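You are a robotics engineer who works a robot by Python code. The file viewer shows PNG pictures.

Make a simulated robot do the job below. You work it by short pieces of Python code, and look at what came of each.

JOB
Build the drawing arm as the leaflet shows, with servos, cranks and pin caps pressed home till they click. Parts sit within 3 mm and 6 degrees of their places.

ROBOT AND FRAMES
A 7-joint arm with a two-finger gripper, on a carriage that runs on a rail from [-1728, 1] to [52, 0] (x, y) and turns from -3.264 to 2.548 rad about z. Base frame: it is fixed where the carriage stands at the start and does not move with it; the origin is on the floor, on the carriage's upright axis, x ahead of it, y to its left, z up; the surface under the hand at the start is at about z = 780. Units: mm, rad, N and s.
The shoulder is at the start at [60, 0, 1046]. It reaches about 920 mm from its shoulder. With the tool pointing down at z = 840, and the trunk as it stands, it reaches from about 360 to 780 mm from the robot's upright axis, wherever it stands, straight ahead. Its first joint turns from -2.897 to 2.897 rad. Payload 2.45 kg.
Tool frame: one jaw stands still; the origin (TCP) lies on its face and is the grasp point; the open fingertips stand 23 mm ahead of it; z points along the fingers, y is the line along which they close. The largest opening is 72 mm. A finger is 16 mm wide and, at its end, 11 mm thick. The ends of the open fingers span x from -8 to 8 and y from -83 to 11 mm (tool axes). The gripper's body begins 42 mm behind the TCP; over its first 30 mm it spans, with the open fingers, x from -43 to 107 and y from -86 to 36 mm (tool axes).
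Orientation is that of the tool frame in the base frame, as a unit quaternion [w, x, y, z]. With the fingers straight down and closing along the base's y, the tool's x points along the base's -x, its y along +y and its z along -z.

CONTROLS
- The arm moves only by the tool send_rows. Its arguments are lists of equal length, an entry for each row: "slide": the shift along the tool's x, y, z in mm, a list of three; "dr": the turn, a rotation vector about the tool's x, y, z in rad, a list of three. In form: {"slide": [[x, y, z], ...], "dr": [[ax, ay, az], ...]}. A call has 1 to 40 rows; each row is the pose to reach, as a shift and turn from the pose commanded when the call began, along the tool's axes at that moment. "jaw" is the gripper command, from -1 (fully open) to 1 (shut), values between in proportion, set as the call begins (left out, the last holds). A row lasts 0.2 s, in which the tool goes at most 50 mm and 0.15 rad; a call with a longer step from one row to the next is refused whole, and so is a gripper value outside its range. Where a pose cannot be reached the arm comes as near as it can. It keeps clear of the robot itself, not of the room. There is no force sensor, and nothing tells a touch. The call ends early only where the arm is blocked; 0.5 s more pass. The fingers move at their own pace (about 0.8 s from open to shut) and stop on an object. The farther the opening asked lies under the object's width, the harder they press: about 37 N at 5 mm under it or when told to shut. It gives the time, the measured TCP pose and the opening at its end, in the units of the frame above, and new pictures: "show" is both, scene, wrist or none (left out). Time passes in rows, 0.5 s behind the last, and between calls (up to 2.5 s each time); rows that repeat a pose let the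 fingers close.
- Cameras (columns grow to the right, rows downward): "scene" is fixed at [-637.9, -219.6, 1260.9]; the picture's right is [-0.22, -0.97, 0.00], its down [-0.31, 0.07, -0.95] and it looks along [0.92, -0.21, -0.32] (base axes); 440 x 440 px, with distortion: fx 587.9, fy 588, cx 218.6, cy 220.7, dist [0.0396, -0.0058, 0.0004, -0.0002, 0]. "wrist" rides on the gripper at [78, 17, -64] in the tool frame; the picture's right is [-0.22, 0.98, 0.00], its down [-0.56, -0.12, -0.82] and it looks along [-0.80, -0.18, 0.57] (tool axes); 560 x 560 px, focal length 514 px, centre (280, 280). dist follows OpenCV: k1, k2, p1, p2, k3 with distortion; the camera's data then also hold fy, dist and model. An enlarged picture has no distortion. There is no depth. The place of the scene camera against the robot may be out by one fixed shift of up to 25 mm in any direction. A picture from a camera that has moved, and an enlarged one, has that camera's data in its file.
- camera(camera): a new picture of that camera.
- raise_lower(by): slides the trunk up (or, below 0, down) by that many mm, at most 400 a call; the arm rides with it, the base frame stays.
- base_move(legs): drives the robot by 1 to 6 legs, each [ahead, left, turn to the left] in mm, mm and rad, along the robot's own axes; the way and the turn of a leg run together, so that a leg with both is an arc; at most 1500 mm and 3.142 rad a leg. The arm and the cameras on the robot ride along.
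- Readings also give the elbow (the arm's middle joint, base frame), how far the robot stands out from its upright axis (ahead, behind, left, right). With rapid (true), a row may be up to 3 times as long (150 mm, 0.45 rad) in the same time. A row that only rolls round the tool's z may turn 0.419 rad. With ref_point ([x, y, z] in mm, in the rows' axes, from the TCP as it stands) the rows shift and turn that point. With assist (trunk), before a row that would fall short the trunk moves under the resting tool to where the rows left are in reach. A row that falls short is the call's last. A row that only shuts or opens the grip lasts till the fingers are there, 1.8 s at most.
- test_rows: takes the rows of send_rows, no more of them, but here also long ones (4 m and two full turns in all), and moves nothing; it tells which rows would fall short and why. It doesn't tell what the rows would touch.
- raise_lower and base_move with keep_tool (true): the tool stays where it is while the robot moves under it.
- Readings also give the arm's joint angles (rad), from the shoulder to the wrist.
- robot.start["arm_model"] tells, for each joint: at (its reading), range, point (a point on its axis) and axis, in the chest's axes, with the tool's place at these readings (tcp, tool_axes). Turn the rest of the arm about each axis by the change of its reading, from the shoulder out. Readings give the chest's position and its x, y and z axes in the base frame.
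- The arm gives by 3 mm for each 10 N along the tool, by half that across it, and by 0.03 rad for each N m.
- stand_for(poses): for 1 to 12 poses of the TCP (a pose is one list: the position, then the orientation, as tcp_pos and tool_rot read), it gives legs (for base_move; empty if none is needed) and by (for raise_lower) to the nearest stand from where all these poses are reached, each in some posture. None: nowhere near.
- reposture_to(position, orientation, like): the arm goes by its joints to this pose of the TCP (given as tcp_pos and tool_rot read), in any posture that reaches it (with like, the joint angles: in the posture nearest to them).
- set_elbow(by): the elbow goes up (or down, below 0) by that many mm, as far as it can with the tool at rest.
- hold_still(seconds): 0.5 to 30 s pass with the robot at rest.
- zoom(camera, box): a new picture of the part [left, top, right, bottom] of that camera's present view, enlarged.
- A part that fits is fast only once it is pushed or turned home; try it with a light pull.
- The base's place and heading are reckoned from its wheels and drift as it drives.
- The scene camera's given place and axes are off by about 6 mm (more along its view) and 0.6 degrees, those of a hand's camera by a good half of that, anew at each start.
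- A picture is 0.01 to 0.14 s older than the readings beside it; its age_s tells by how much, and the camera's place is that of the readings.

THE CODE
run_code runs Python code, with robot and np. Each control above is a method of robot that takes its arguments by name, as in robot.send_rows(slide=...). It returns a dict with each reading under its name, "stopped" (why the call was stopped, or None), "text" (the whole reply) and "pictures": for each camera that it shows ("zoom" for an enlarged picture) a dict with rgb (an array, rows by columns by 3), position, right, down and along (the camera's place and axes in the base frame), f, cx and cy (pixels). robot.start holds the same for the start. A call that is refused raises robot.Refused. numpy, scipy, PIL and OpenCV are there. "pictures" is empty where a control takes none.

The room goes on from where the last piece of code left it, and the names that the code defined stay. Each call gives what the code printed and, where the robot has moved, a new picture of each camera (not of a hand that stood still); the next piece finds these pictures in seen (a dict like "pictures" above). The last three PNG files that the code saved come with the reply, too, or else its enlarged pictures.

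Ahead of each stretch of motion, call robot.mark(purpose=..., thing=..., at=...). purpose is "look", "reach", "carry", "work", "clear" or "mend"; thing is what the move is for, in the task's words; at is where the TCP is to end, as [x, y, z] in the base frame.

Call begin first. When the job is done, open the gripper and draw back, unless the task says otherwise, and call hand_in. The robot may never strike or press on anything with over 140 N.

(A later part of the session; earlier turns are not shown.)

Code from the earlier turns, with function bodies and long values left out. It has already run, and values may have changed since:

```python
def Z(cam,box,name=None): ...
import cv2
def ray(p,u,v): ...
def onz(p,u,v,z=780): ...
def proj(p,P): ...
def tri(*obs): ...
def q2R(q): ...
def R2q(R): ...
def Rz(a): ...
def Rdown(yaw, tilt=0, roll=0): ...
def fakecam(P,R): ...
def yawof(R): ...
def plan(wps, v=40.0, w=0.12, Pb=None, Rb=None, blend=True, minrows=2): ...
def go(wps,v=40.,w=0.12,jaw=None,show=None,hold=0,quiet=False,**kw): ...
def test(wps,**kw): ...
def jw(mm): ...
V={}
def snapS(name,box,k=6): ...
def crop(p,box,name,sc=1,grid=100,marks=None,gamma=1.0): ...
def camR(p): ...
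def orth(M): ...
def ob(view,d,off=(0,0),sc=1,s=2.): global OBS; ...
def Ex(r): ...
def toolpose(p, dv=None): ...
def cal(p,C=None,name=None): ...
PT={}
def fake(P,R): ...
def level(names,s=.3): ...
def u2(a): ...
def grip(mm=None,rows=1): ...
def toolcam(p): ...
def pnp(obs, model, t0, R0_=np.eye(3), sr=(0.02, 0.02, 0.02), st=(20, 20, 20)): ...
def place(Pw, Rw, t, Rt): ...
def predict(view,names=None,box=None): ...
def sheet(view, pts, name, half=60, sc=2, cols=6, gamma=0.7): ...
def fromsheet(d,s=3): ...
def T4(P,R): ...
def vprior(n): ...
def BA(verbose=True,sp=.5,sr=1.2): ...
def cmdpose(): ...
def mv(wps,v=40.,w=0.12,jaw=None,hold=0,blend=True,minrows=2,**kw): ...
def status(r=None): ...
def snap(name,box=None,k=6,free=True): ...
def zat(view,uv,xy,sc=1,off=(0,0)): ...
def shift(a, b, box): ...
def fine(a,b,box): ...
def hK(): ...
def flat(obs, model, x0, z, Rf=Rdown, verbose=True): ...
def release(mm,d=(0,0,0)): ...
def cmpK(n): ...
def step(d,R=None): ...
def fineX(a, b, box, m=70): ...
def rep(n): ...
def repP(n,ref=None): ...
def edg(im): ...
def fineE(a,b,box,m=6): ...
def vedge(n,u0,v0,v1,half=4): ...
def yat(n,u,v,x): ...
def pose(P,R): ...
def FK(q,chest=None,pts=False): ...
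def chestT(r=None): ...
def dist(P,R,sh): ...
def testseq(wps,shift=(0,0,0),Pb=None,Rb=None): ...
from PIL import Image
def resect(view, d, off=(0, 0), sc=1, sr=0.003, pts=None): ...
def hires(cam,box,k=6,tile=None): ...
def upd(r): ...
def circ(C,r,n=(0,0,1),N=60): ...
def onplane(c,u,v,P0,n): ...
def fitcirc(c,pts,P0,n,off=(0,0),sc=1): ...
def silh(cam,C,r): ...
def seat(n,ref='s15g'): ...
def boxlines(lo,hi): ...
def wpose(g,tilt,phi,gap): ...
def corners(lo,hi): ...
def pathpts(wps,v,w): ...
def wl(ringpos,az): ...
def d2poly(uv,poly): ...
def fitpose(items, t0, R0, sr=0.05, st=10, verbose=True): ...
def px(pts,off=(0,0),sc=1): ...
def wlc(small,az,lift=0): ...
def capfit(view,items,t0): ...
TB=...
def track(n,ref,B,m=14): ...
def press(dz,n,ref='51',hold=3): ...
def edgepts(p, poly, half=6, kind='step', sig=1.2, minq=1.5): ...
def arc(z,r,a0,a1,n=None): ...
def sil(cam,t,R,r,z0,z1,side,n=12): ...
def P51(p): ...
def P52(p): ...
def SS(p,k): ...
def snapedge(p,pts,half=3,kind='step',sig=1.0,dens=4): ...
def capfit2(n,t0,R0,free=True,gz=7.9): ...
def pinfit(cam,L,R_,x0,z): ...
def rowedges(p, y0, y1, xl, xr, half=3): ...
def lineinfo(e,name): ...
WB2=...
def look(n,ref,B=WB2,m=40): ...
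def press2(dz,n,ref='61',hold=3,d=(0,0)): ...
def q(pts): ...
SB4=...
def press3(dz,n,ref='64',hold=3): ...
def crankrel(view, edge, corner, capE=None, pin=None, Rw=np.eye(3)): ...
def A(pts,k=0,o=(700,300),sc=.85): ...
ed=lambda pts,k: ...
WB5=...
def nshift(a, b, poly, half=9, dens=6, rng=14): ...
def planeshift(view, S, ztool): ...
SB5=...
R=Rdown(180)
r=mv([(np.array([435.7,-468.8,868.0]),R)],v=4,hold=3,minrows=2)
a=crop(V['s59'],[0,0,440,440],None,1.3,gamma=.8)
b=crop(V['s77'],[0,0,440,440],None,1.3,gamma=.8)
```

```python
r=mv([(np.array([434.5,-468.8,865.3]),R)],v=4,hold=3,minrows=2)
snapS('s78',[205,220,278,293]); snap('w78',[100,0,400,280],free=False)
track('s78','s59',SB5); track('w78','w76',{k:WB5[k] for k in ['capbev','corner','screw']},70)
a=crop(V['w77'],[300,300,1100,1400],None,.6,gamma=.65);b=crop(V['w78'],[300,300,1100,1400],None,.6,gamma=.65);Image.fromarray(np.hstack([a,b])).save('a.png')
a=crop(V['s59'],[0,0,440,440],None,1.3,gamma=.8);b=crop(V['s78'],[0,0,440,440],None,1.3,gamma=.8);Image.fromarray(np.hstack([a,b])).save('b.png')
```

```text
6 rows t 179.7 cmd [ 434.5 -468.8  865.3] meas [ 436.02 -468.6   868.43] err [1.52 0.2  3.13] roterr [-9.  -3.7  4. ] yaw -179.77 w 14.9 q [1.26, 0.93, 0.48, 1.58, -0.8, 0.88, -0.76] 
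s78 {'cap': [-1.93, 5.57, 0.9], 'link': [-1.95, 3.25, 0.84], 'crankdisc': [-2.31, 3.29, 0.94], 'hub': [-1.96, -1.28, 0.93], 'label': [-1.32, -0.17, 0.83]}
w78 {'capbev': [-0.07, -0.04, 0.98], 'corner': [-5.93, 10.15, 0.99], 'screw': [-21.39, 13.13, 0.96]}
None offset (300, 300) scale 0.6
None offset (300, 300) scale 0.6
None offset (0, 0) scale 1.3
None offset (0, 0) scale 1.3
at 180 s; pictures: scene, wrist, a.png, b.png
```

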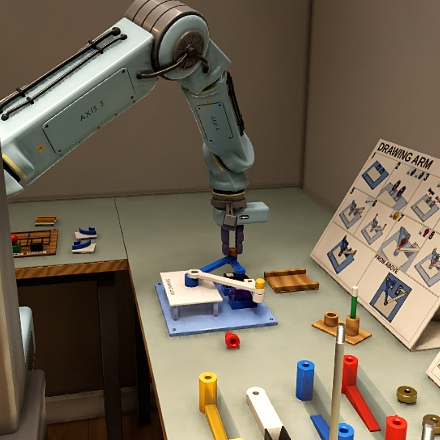

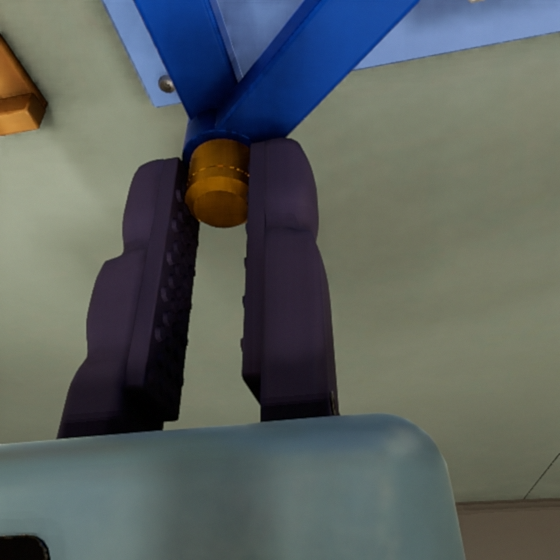

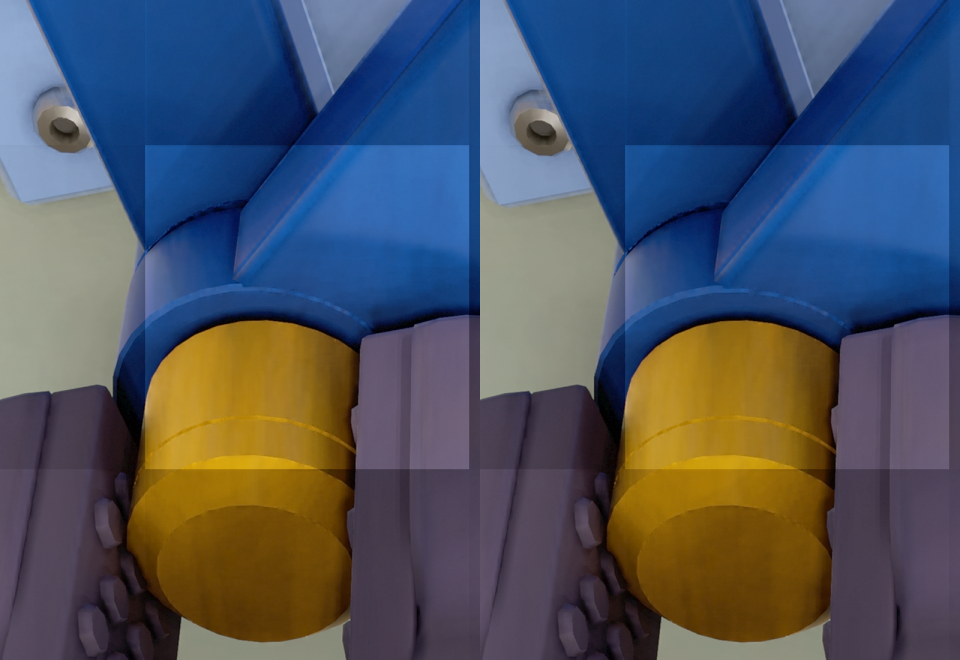

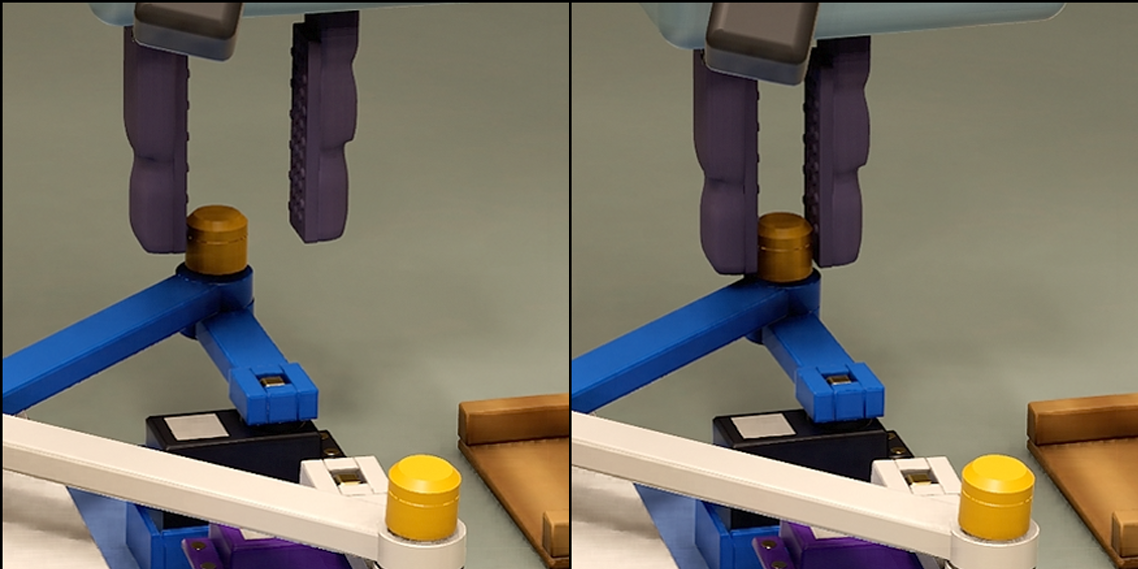

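```python
robot.mark(purpose='work',thing='yellow pin cap on the blue crank (light pull)',at=[436.6,-468.8,873.8])
r=mv([(np.array([436.6,-468.8,870.6]),R),(np.array([436.6,-468.8,873.8]),R)],v=5,hold=2,minrows=2)
snapS('s79',[205,220,278,293]); snap('w79',[100,0,400,280],free=False)
track('s79','s59',SB5); track('w79','w76',{k:WB5[k] for k in ['capbev','corner','screw']},70)
a=crop(V['w78'],[300,300,1100,1400],None,.6,gamma=.65);b=crop(V['w79'],[300,300,1100,1400],None,.6,gamma=.65);Image.fromarray(np.hstack([a,b])).save('a.png')
a=crop(V['s59'],[0,0,440,440],None,1.3,gamma=.8);b=crop(V['s79'],[0,0,440,440],None,1.3,gamma=.8);Image.fromarray(np.hstack([a,b])).save('b.png')
```

```text
6 rows t 181.0 cmd [ 436.6 -468.8  873.8] meas [ 436.06 -468.68  873.54] err [-0.54  0.12 -0.26] roterr [-3.5  1.2 -1.3] yaw 179.93 w 14.3 q [1.26, 0.92, 0.48, 1.58, -0.8, 0.9, -0.77] 
s79 {'cap': [0.27, -6.94, 0.89], 'link': [-1.29, 1.31, 0.88], 'crankdisc': [-1.66, 0.84, 0.93], 'hub': [-1.31, -0.06, 0.97], 'label': [-1.19, 0.19, 0.94]}
w79 {'capbev': [0.06, -0.09, 0.95], 'corner': [19.75, -23.26, 0.98], 'screw': [-1.62, -19.25, 0.97]}
None offset (300, 300) scale 0.6
None offset (300, 300) scale 0.6
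None offset (0, 0) scale 1.3
None offset (0, 0) scale 1.3
at 181 s; pictures: scene, wrist, a.png, b.png
```

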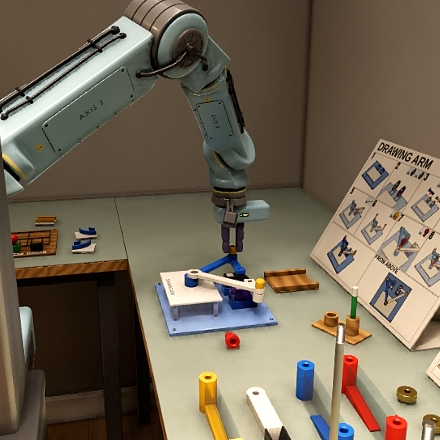

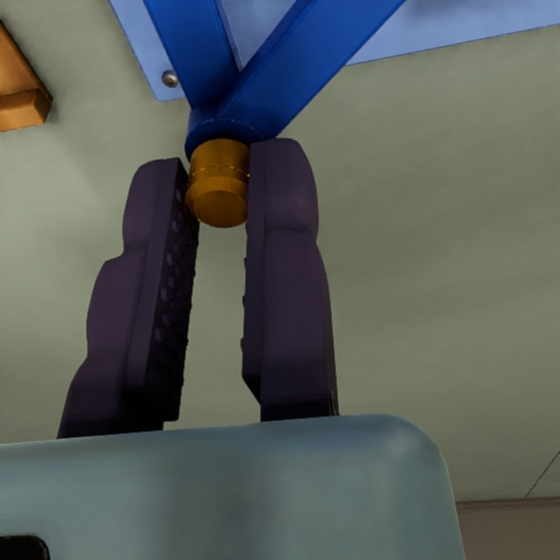

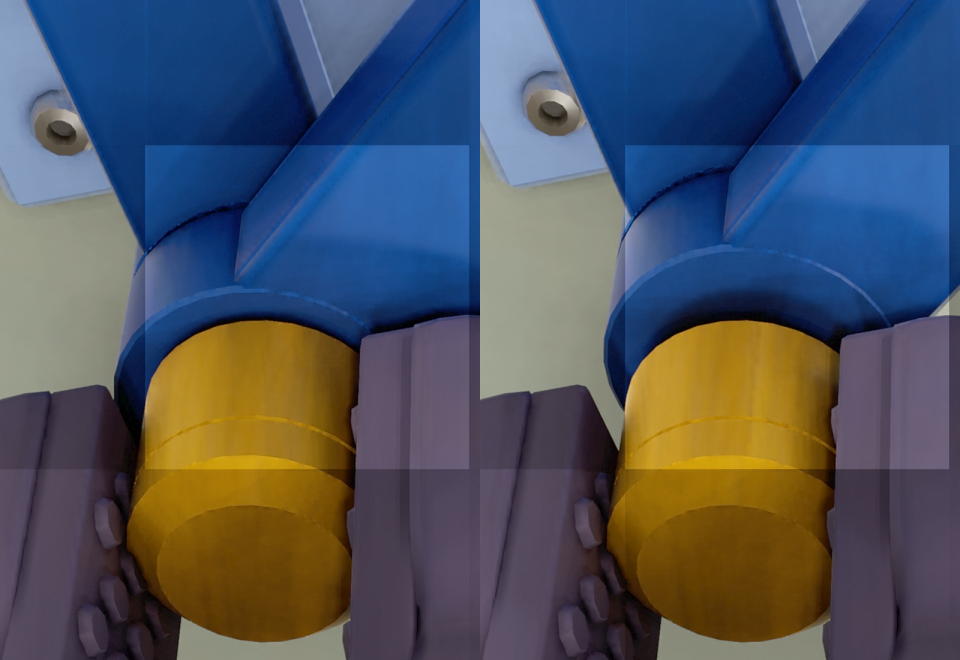

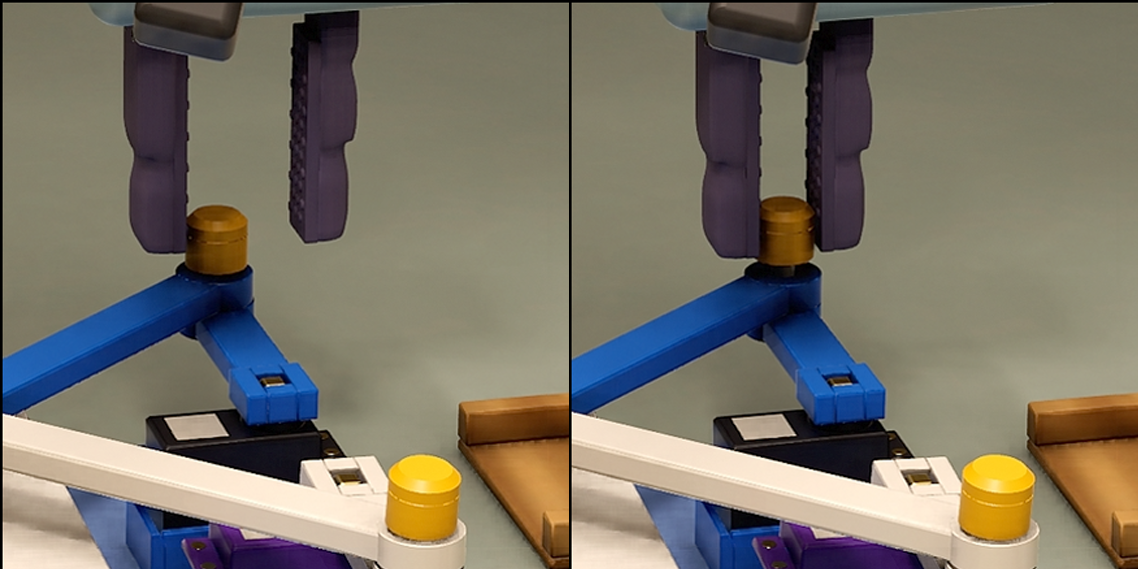

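```python
robot.mark(purpose='work',thing='yellow pin cap on the blue crank',at=[433.7,-468.8,862.8])
r=mv([(np.array([436.4,-468.8,870.4]),R),(np.array([433.7,-468.8,862.8]),R)],v=7,hold=3,minrows=2)
snapS('s80',[205,220,278,293]); snap('w80',[100,0,400,280],free=False)
track('s80','s59',SB5); track('w80','w76',{k:WB5[k] for k in ['capbev','corner','screw']},70)
a=crop(V['w78'],[300,300,1100,1400],None,.6,gamma=.65);b=crop(V['w80'],[300,300,1100,1400],None,.6,gamma=.65);Image.fromarray(np.hstack([a,b])).save('a.png')
a=crop(V['s59'],[0,0,440,440],None,1.3,gamma=.8);b=crop(V['s80'],[0,0,440,440],None,1.3,gamma=.8);Image.fromarray(np.hstack([a,b])).save('b.png')
```

```text
7 rows t 182.5 cmd [ 433.7 -468.8  862.8] meas [ 436.32 -468.86  867.9 ] err [ 2.62 -0.06  5.1 ] roterr [-10.1  -6.7   4.6] yaw -179.73 w 14.3 q [1.26, 0.93, 0.48, 1.58, -0.8, 0.88, -0.76] 
s80 {'cap': [-0.19, 8.38, 0.89], 'link': [-1.17, 4.54, 0.76], 'crankdisc': [-2.14, 3.49, 0.94], 'hub': [-1.97, -1.78, 0.92], 'label': [-1.35, -0.64, 0.75]}
w80 {'capbev': [0.11, 0.11, 0.98], 'corner': [-10.14, 8.59, 0.98], 'screw': [-23.57, 9.72, 0.95]}
None offset (300, 300) scale 0.6
None offset (300, 300) scale 0.6
None offset (0, 0) scale 1.3
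None offset (0, 0) scale 1.3
at 183 s; pictures: scene, wrist, a.png, b.png
```

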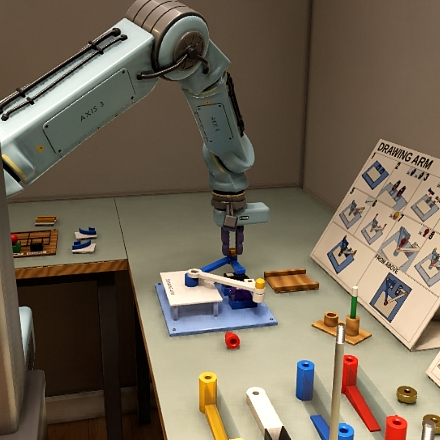

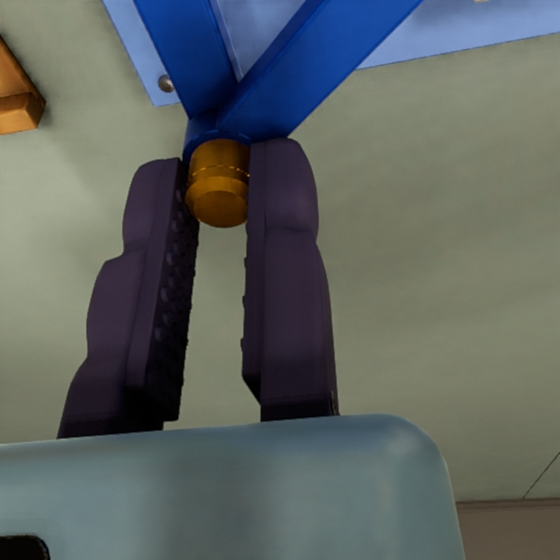

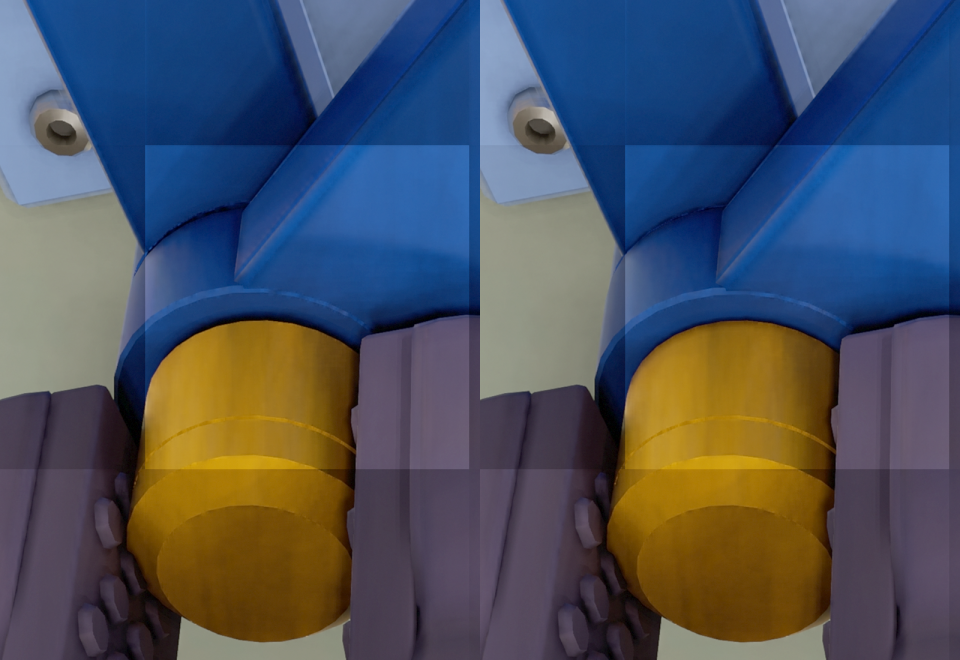

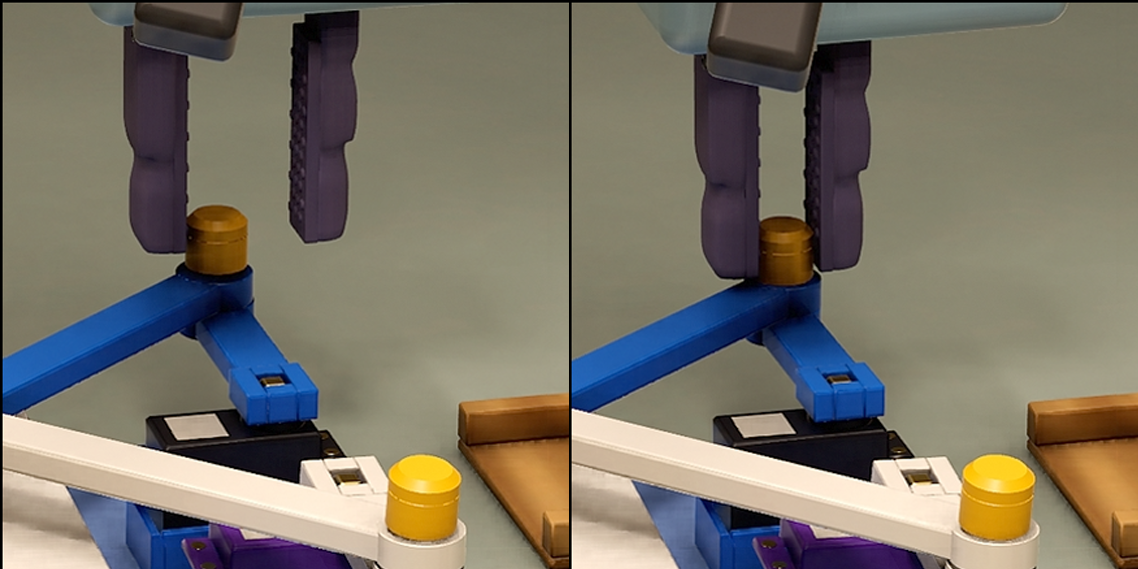

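```python
robot.mark(purpose='work',thing='yellow pin cap on the blue crank (light pull)',at=[436.6,-468.8,872.6])
r=mv([(np.array([436.4,-468.8,869.5]),R),(np.array([436.6,-468.8,872.6]),R)],v=6,hold=2,minrows=2)
snapS('s81',[205,220,278,293]); snap('w81',[100,0,400,280],free=False)
track('s81','s59',SB5); track('w81','w76',{k:WB5[k] for k in ['capbev','corner','screw']},70)
a=crop(V['w76'],[300,300,1100,1400],None,.6,gamma=.65);b=crop(V['w81'],[300,300,1100,1400],None,.6,gamma=.65);Image.fromarray(np.hstack([a,b])).save('a.png')
a=crop(V['s59'],[0,0,440,440],None,1.3,gamma=.8);b=crop(V['s81'],[0,0,440,440],None,1.3,gamma=.8);Image.fromarray(np.hstack([a,b])).save('b.png')
```

```text
6 rows t 183.8 cmd [ 436.6 -468.8  872.6] meas [ 435.81 -468.02  871.09] err [-0.79  0.78 -1.51] roterr [-4.5  0.3  1. ] yaw -179.94 w 14.3 q [1.26, 0.92, 0.48, 1.58, -0.8, 0.9, -0.77] 
s81 {'cap': [-0.19, -2.3, 0.91], 'link': [-1.01, -5.2, 0.84], 'crankdisc': [-1.22, -5.12, 0.94], 'hub': [-0.94, -4.86, 0.98], 'label': [-1.07, -4.88, 0.98]}
w81 {'capbev': [0.05, 0.06, 0.98], 'corner': [-9.72, 2.69, 0.98], 'screw': [-3.54, 2.09, 0.95]}
None offset (300, 300) scale 0.6
None offset (300, 300) scale 0.6
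None offset (0, 0) scale 1.3
None offset (0, 0) scale 1.3
at 184 s; pictures: scene, wrist, a.png, b.png
```

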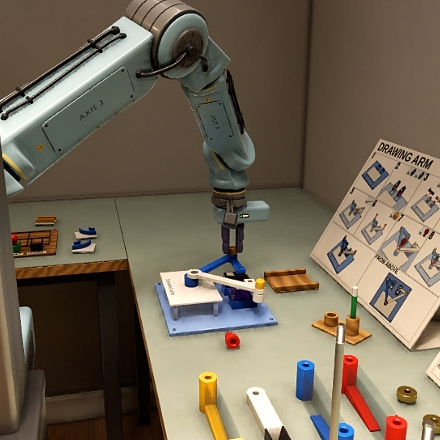

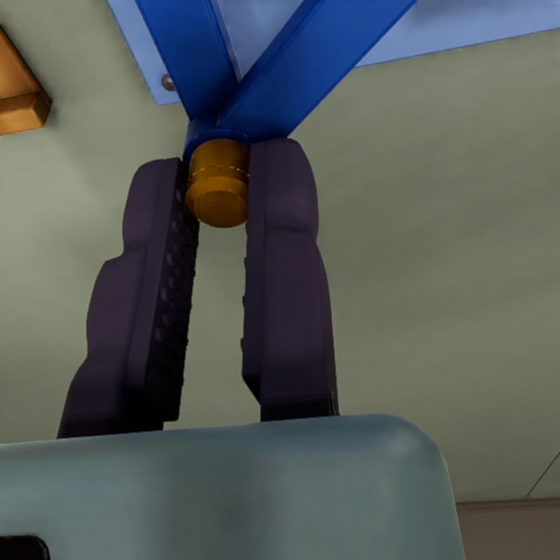

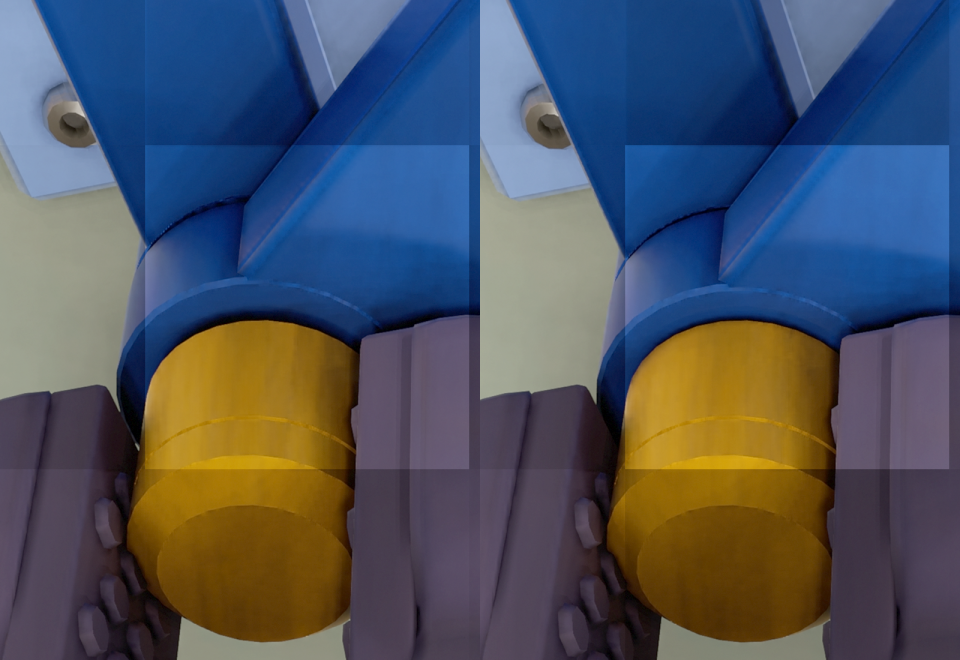

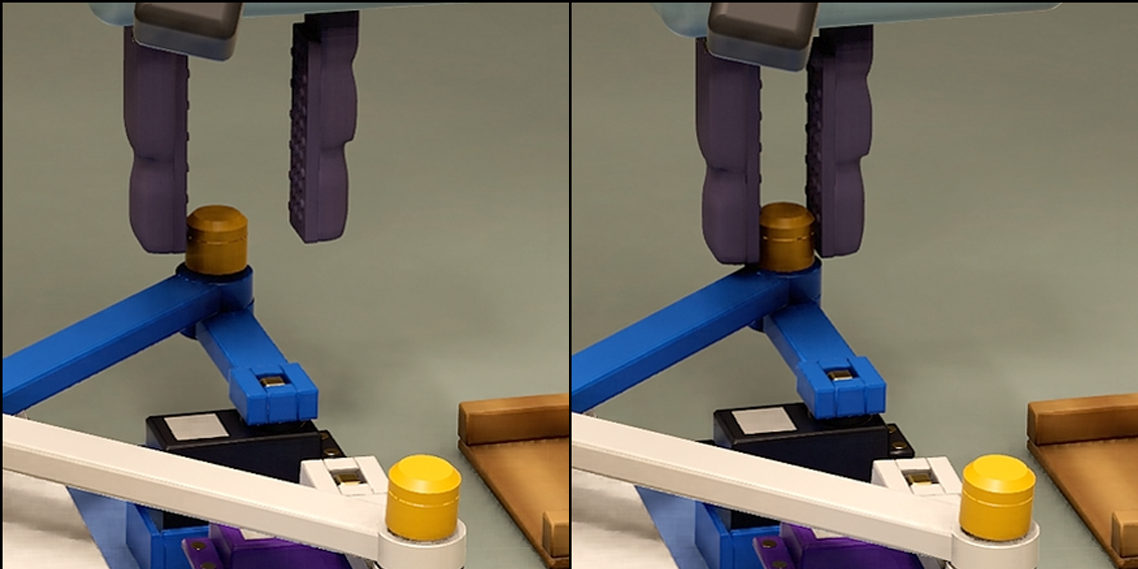

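```python
robot.mark(purpose='mend',thing='black servo (lift clear to press it home again)',at=[436.6,-469.1,894.2])
snapS('t81',[165,215,290,325],k=6)
r=mv([(np.array([436.6,-469.1,883.0]),R)],v=12,hold=1,minrows=2)
snapS('s82',[205,220,278,293]); snap('w82',[100,0,400,280],free=False); snapS('t82',[165,215,290,325],k=6)
track('w82','w81',{k:WB5[k] for k in ['capbev','corner']},70)
a=crop(V['t81'],[0,0,750,660],None,1,gamma=.8);b=crop(V['t82'],[0,0,750,660],None,1,gamma=.8);Image.fromarray(np.hstack([a,b])).save('b.png')
```

```text
4 rows t 184.7 cmd [ 436.6 -469.1  883. ] meas [ 435.6  -468.58  882.98] err [-1.    0.52 -0.02] roterr [-4.8  0.5 -0.3] yaw 179.98 w 14.3 q [1.26, 0.91, 0.48, 1.58, -0.79, 0.92, -0.79] 
w82 {'capbev': [-0.01, -0.04, 0.98], 'corner': [-25.02, -57.93, 0.96]}
None offset (0, 0) scale 1
None offset (0, 0) scale 1
at 185 s; pictures: scene, wrist, b.png
```

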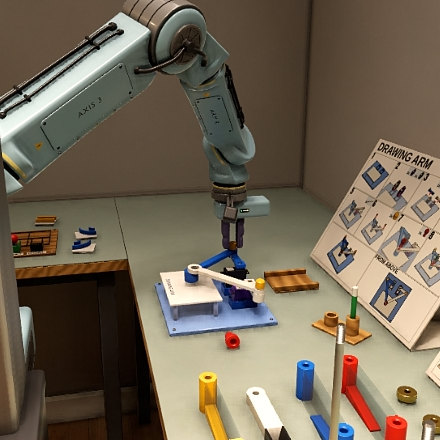

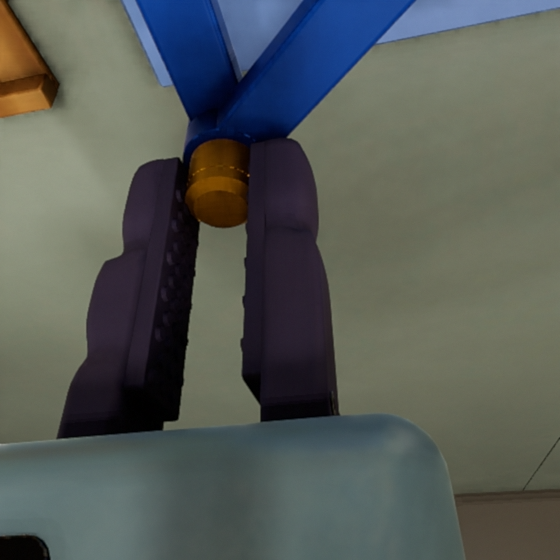

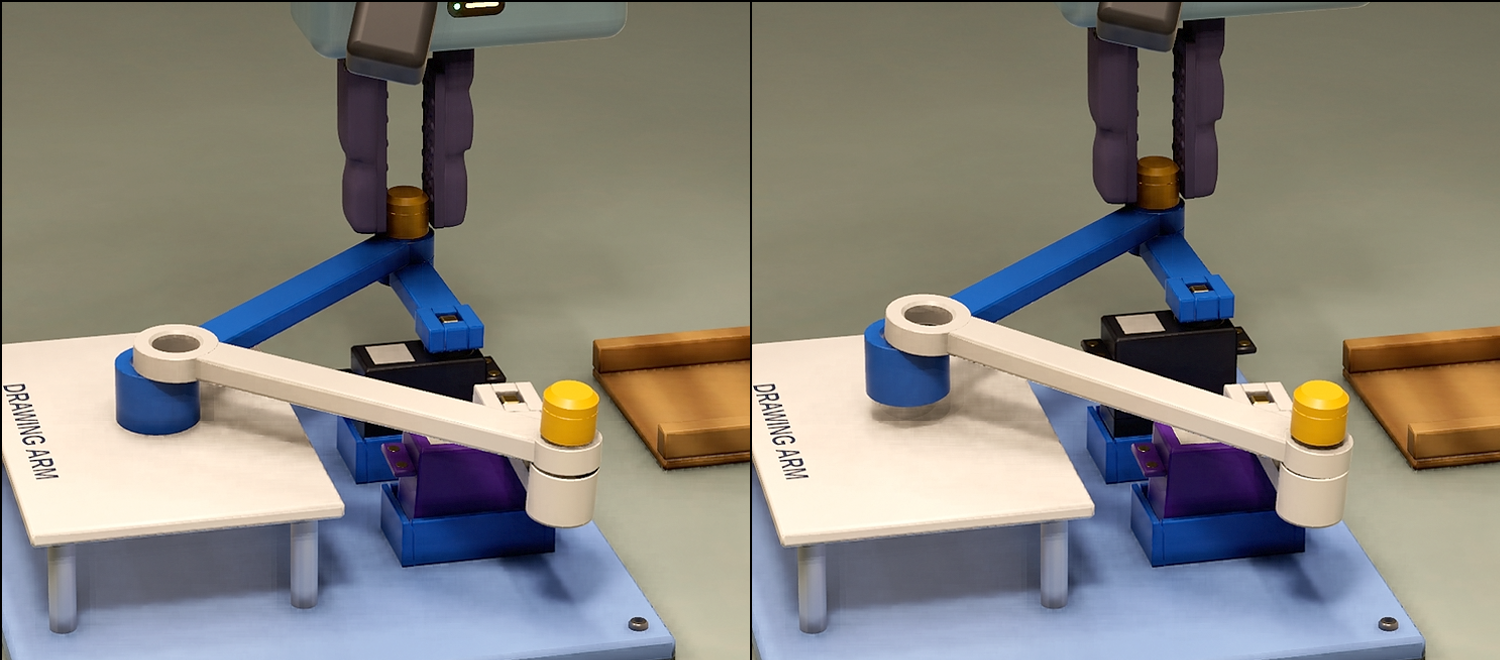

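```python
r=mv([(np.array([436.8,-469.1,890.0]),R)],v=12,hold=1,minrows=2)
snap('w83',[100,0,400,280],free=False); snapS('t83',[165,215,290,325],k=6)
track('w83','w82',{k:WB5[k] for k in ['capbev']},70)
TT={'wcap':[545,380,600,430],'whub':[480,383,535,405],'wspacer':[528,485,596,526],'pdots':[382,442,410,476],'boss':[118,385,200,430],'ring':[135,325,218,378]}
track('t82','t81',{k:TT[k] for k in ['wcap','wspacer','pdots']},14)
track('t83','t81',{k:TT[k] for k in ['wcap','wspacer','pdots']},20)
a=crop(V['t82'],[0,0,750,660],None,1,gamma=.8);b=crop(V['t83'],[0,0,750,660],None,1,gamma=.8);Image.fromarray(np.hstack([a,b])).save('b.png')
a=crop(V['w82'],[300,300,1100,1400],None,.6,gamma=.65);b=crop(V['w83'],[300,300,1100,1400],None,.6,gamma=.65);Image.fromarray(np.hstack([a,b])).save('a.png')
```

```text
4 rows t 185.8 cmd [ 436.8 -469.1  890. ] meas [ 436.36 -469.01  889.2 ] err [-0.44  0.09 -0.8 ] roterr [-5.9  0.2 -0. ] yaw 180.00 w 14.3 q [1.26, 0.9, 0.49, 1.58, -0.79, 0.93, -0.8] 
w83 {'capbev': [0.06, 0.01, 0.98]}
t82 {'wcap': [0.12, -0.07, 0.99], 'wspacer': [0.23, -0.07, 1.0], 'pdots': [0.04, -0.03, 0.96]}
t83 {'wcap': [0.41, 0.03, 0.97], 'wspacer': [0.29, -0.03, 1.0], 'pdots': [0.22, -0.15, 0.9]}
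None offset (0, 0) scale 1
None offset (0, 0) scale 1
None offset (300, 300) scale 0.6
None offset (300, 300) scale 0.6
at 186 s; pictures: scene, wrist, b.png, a.png
```

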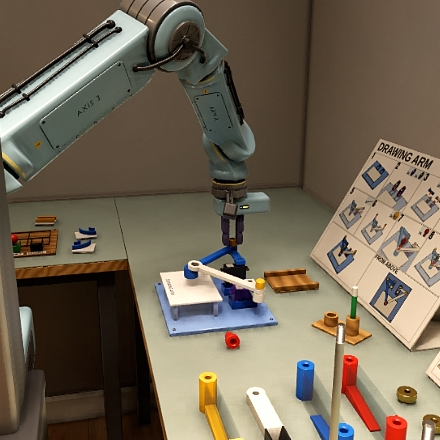

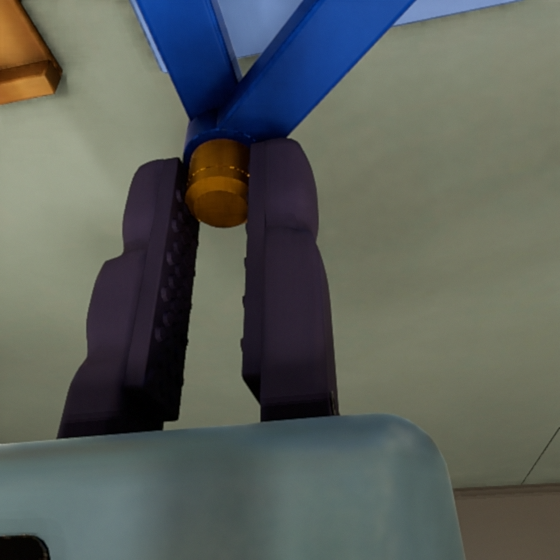

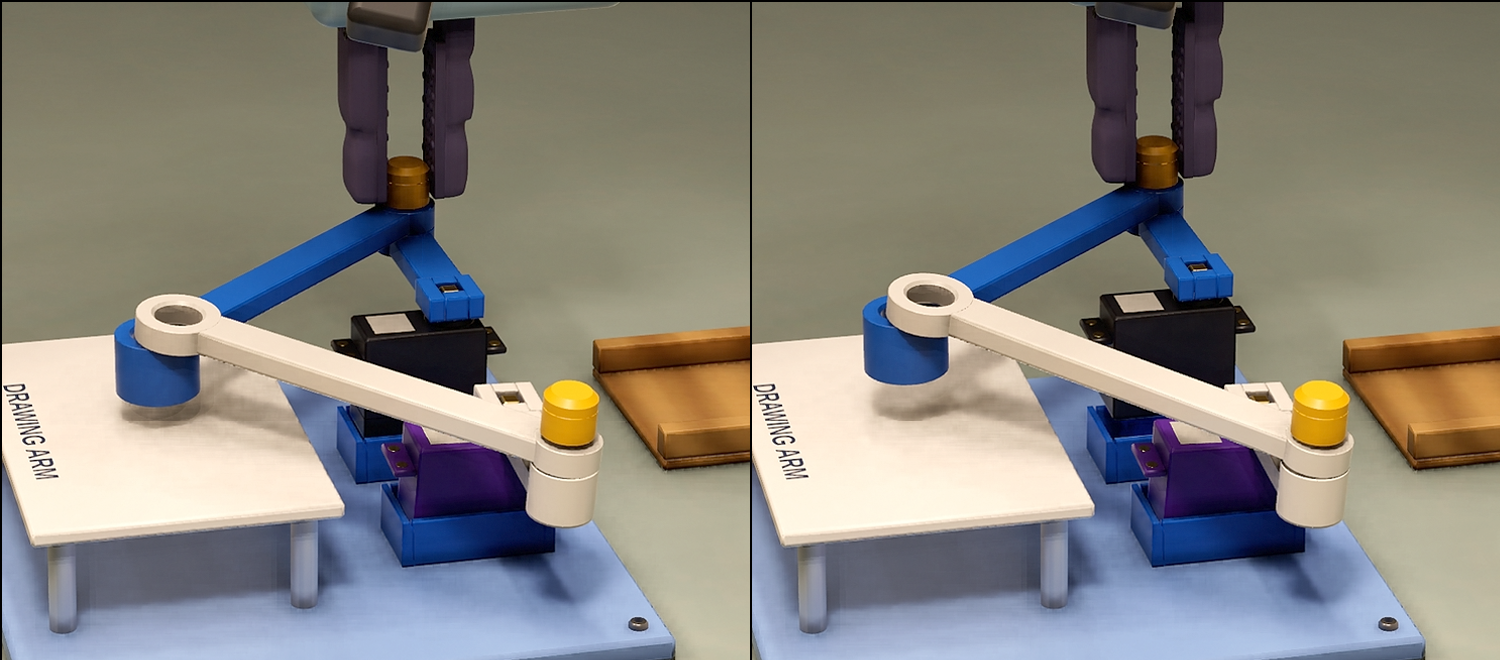

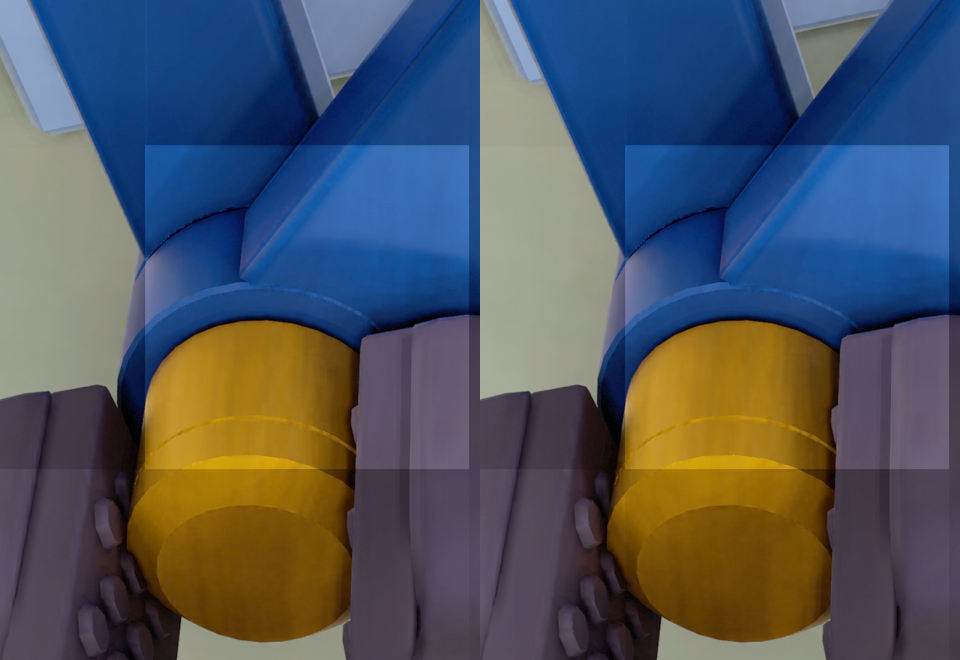

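```python
r=mv([(np.array([436.8,-469.1,894.4]),R)],v=12,hold=1,minrows=2)
snap('w84',[100,0,400,280],free=False); snapS('t84',[165,215,290,325],k=6)
track('w84','w82',{k:WB5[k] for k in ['capbev']},70)
track('t84','t81',{k:TT[k] for k in ['wcap','wspacer','pdots']},20)
a=crop(V['t83'],[0,0,750,660],None,1,gamma=.8);b=crop(V['t84'],[0,0,750,660],None,1,gamma=.8);Image.fromarray(np.hstack([a,b])).save('b.png')
a=crop(V['w83'],[300,300,1100,1400],None,.6,gamma=.65);b=crop(V['w84'],[300,300,1100,1400],None,.6,gamma=.65);Image.fromarray(np.hstack([a,b])).save('a.png')
# expected image positions of label for a pure lift
for n,dz in (('t81',1.7),('t82',13.4),('t83',20),('t84',24.6)):
    print(n,proj(V[n],np.array([381.9,-458.2,824.2+dz])))
```

```text
3 rows t 186.5 cmd [ 436.8 -469.1  894.4] meas [ 435.63 -467.7   894.32] err [-1.17  1.4  -0.08] roterr [-4.6 -0.7 -0.9] yaw 179.95 w 14.3 q [1.26, 0.89, 0.49, 1.58, -0.78, 0.94, -0.8] 
w84 {'capbev': [0.07, -0.0, 0.98]}
t84 {'wcap': [0.92, 0.16, 0.97], 'wspacer': [0.37, -0.07, 0.99], 'pdots': [0.26, -0.21, 0.86]}
None offset (0, 0) scale 1
None offset (0, 0) scale 1
None offset (300, 300) scale 0.6
None offset (300, 300) scale 0.6
t81 [337.85 266.84]
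t82 [337.9  232.95]
t83 [337.93 213.73]
t84 [337.96 200.29]
at 187 s; pictures: scene, wrist, b.png, a.png
```

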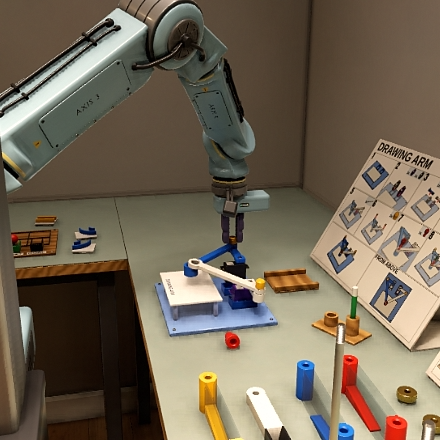

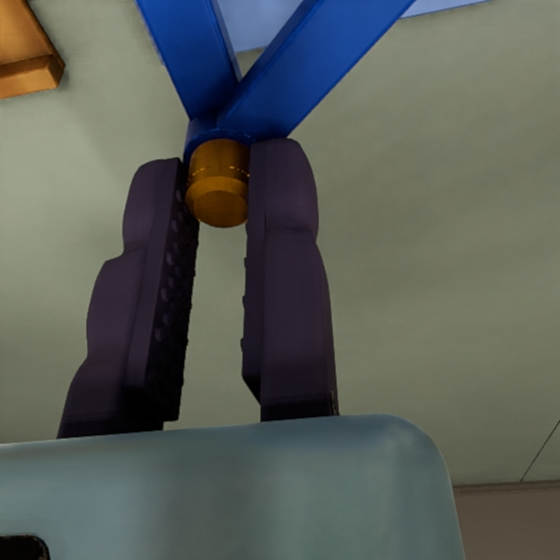

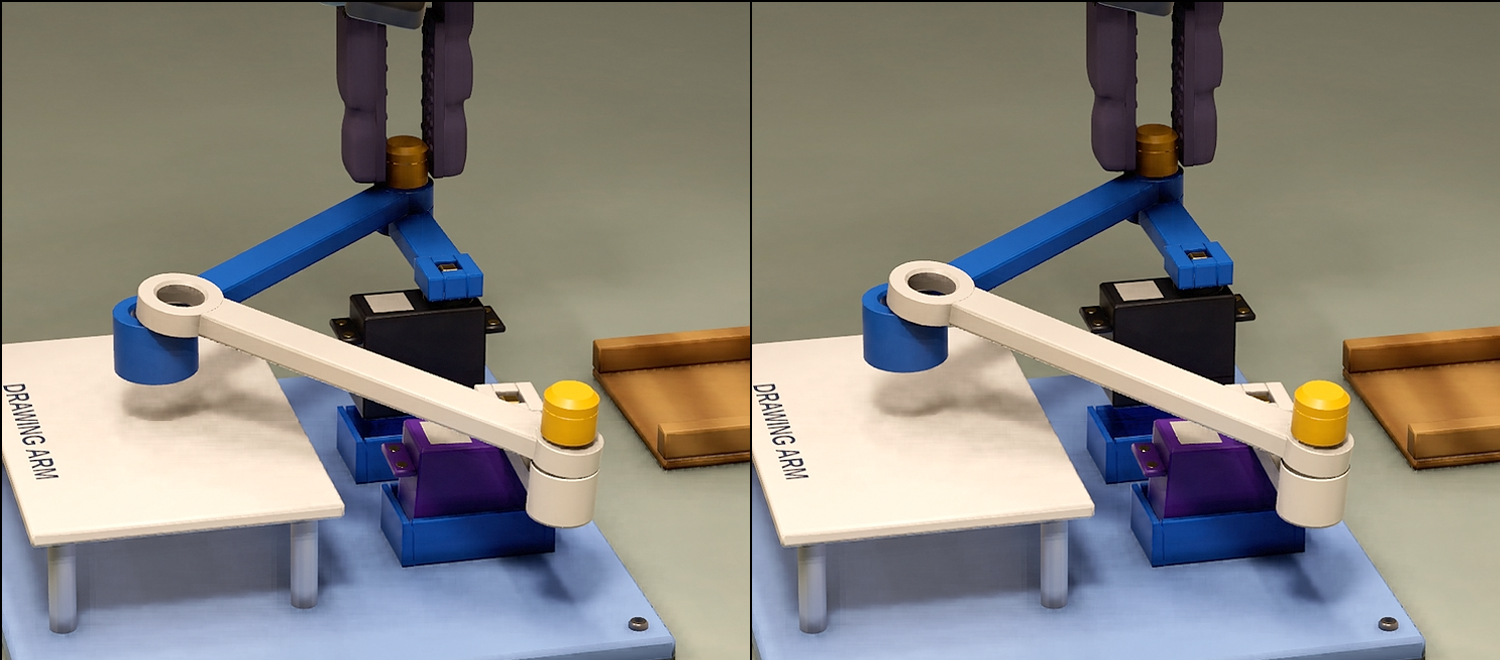

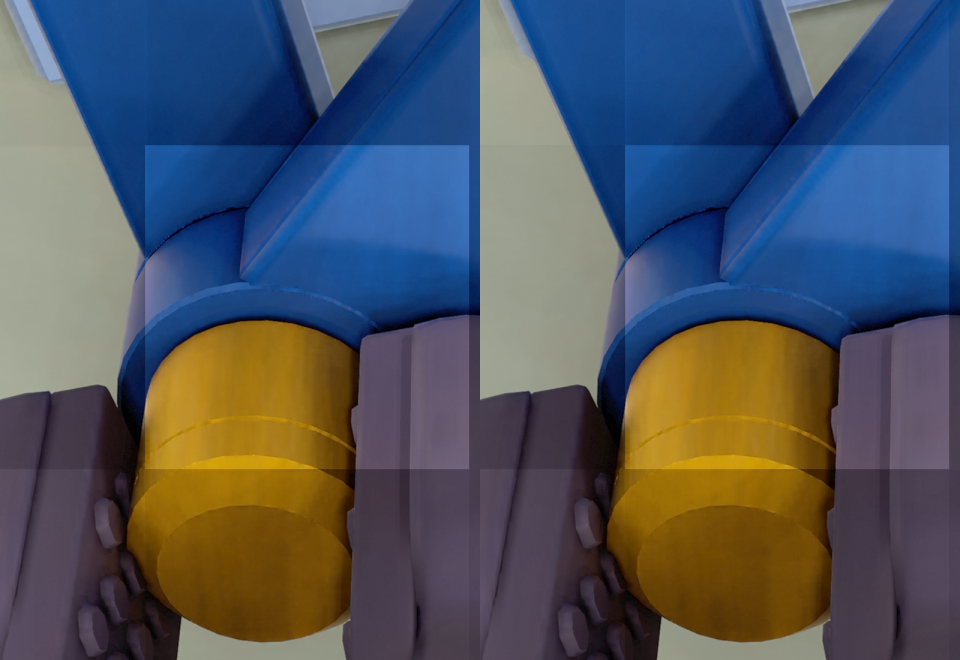

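```python
def trk(n,ref,box,guess,m=12):
    l,t,r_,b=box
    A=V[ref]['rgb'][t:b,l:r_].astype(np.float32); gx,gy=int(round(guess[0])),int(round(guess[1]))
    B=V[n]['rgb'][t+gy-m:b+gy+m,l+gx-m:r_+gx+m].astype(np.float32)
    s=4
    A=cv2.resize(A,None,fx=s,fy=s,interpolation=cv2.INTER_CUBIC);B=cv2.resize(B,None,fx=s,fy=s,interpolation=cv2.INTER_CUBIC)
    c=cv2.matchTemplate(B,A,cv2.TM_CCOEFF_NORMED);_,mx,_,loc=cv2.minMaxLoc(c)
    return np.array([loc[0]/s-m+gx,loc[1]/s-m+gy,mx]).round(2)
KT={'label':[362,340,420,368],'hub':[414,303,486,350],'tabR':[484,355,508,386],'cap':[386,185,426,215]}
for n,g in (('t82',-31),('t83',-50),('t84',-62)):
    print(n,{k:trk(n,'t81',b,(0,g)).tolist() for k,b in KT.items()})
robot.mark(purpose='mend',thing='black servo (back into its socket)',at=[436.6,-469.6,869.8])
r=mv([(np.array([436.8,-469.7,886.0]),R)],v=14,hold=2,minrows=2)
snapS('t85',[165,215,290,325],k=6); snap('w85',[100,0,400,280],free=False)
print({k:trk('t85','t81',b,(0,-40)).tolist() for k,b in KT.items()})
a=crop(V['t85'],[300,150,620,570],'b.png',2,gamma=.7)
```

```text
t82 {'label': [0.25, -30.25, 0.99], 'hub': [0.25, -30.25, 0.98], 'tabR': [0.5, -29.5, 0.87], 'cap': [0.5, -29.75, 0.95]}
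t83 {'label': [-1.0, -51.25, 0.99], 'hub': [-0.75, -51.25, 0.97], 'tabR': [-0.5, -50.5, 0.87], 'cap': [-0.5, -50.25, 0.95]}
t84 {'label': [-1.25, -63.25, 0.98], 'hub': [-0.75, -63.25, 0.97], 'tabR': [-0.5, -62.25, 0.88], 'cap': [-0.5, -62.0, 0.94]}
5 rows t 187.6 cmd [ 436.8 -469.7  886. ] meas [ 434.49 -469.29  886.37] err [-2.31  0.41  0.37] roterr [-4.2 -0.8  0.2] yaw -179.99 w 14.3 q [1.26, 0.9, 0.48, 1.58, -0.78, 0.92, -0.8] 
{'label': [2.75, -38.5, 0.99], 'hub': [3.0, -38.5, 0.98], 'tabR': [3.25, -37.5, 0.86], 'cap': [3.25, -37.75, 0.96]}
b.png offset (300, 150) scale 2
at 188 s; pictures: scene, wrist, b.png
```

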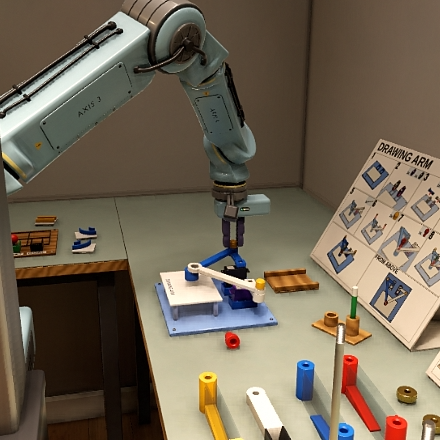

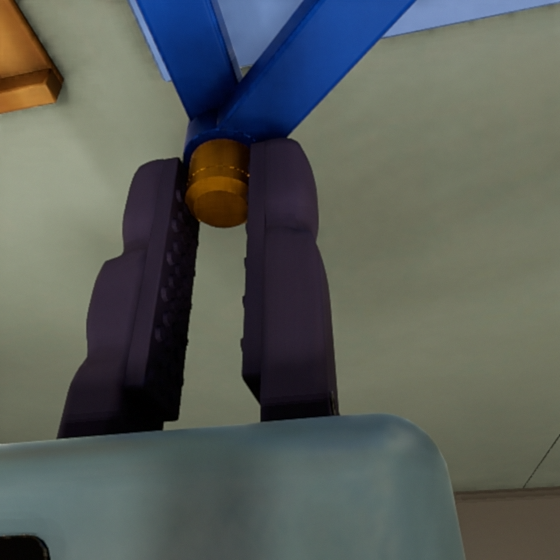

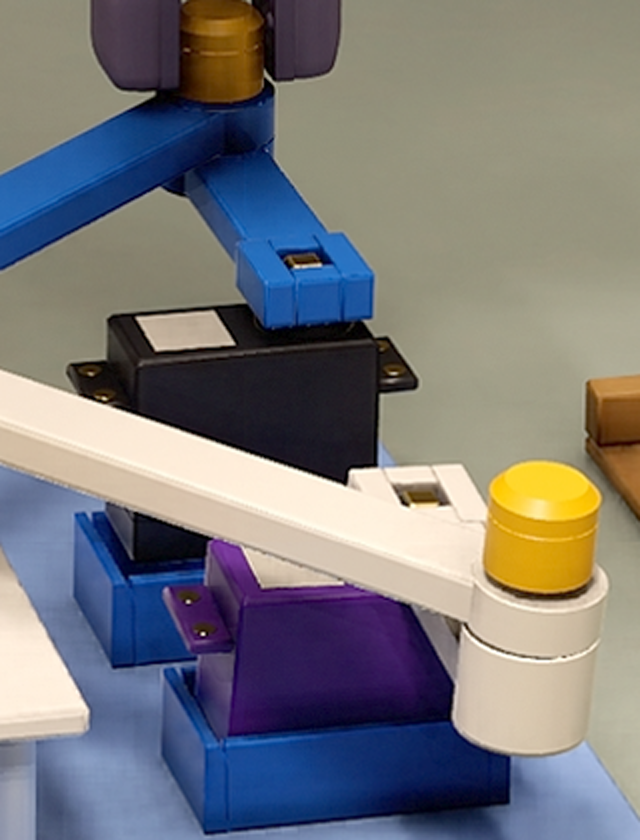

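```python
print(list(PT.keys()))
a=crop(V['w82'],[0,0,1800,900],None,.5,gamma=.65);b=crop(V['w85'],[0,0,1800,900],None,.5,gamma=.65);Image.fromarray(np.vstack([a,b])).save('a.png')
print(V['w82']['P'],V['w85']['P'],V['w81']['P'])
```

```text
['bboss', 'bpin', 'lfBL', 'lfBR', 'lfTL', 'lfiBL', 'lfiBR', 'lfred', 'lfyel', 'papFL', 'papFR', 'papNL', 'papNR', 'pentop', 'pshaft', 'scrNL', 'tube', 'wpin', 'wring', 'BbFL', 'BbNL', 'BbNR', 'BtFL', 'BtFR', 'BtNL', 'BtNR', 'PbFL', 'PtFL', 'PtFR', 'PtNR', 'kb1', 'kb2', 'kb3', 'kd1', 'kd2', 'kl1', 'kl2', 'kl3', 'kl4', 'kshaft', 'lfm', 'lfs', 'scrFR', 'scrNR', 'trFL', 'wsm', 'PbFR', 'PiNR', 'pd1', 'pd2', 'pl1', 'pl2', 'pl3', 'pl4', 'Kl1', 'Kl2', 'Kl3', 'Kl4', 'Kshaft', 'PtNL', 'bh1', 'bh2', 'bh3', 'bh4', 'wpost', 'Kd4', 'Pl1', 'Pl2', 'Pl4', 'cap2', 'PbNL', 'PbNR', 'cap1', 'wh1', 'wh2', 'wh4', 'Kd1', 'Kd2', 'Pd1', 'Pd2', 'Pl3', 'Bpin', 'Wpin']
None offset (0, 0) scale 0.5
None offset (0, 0) scale 0.5
[ 435.19 -469.46  882.86] [ 433.48 -469.09  886.05] [ 435.73 -468.14  870.57]
at 188 s; pictures: a.png
```

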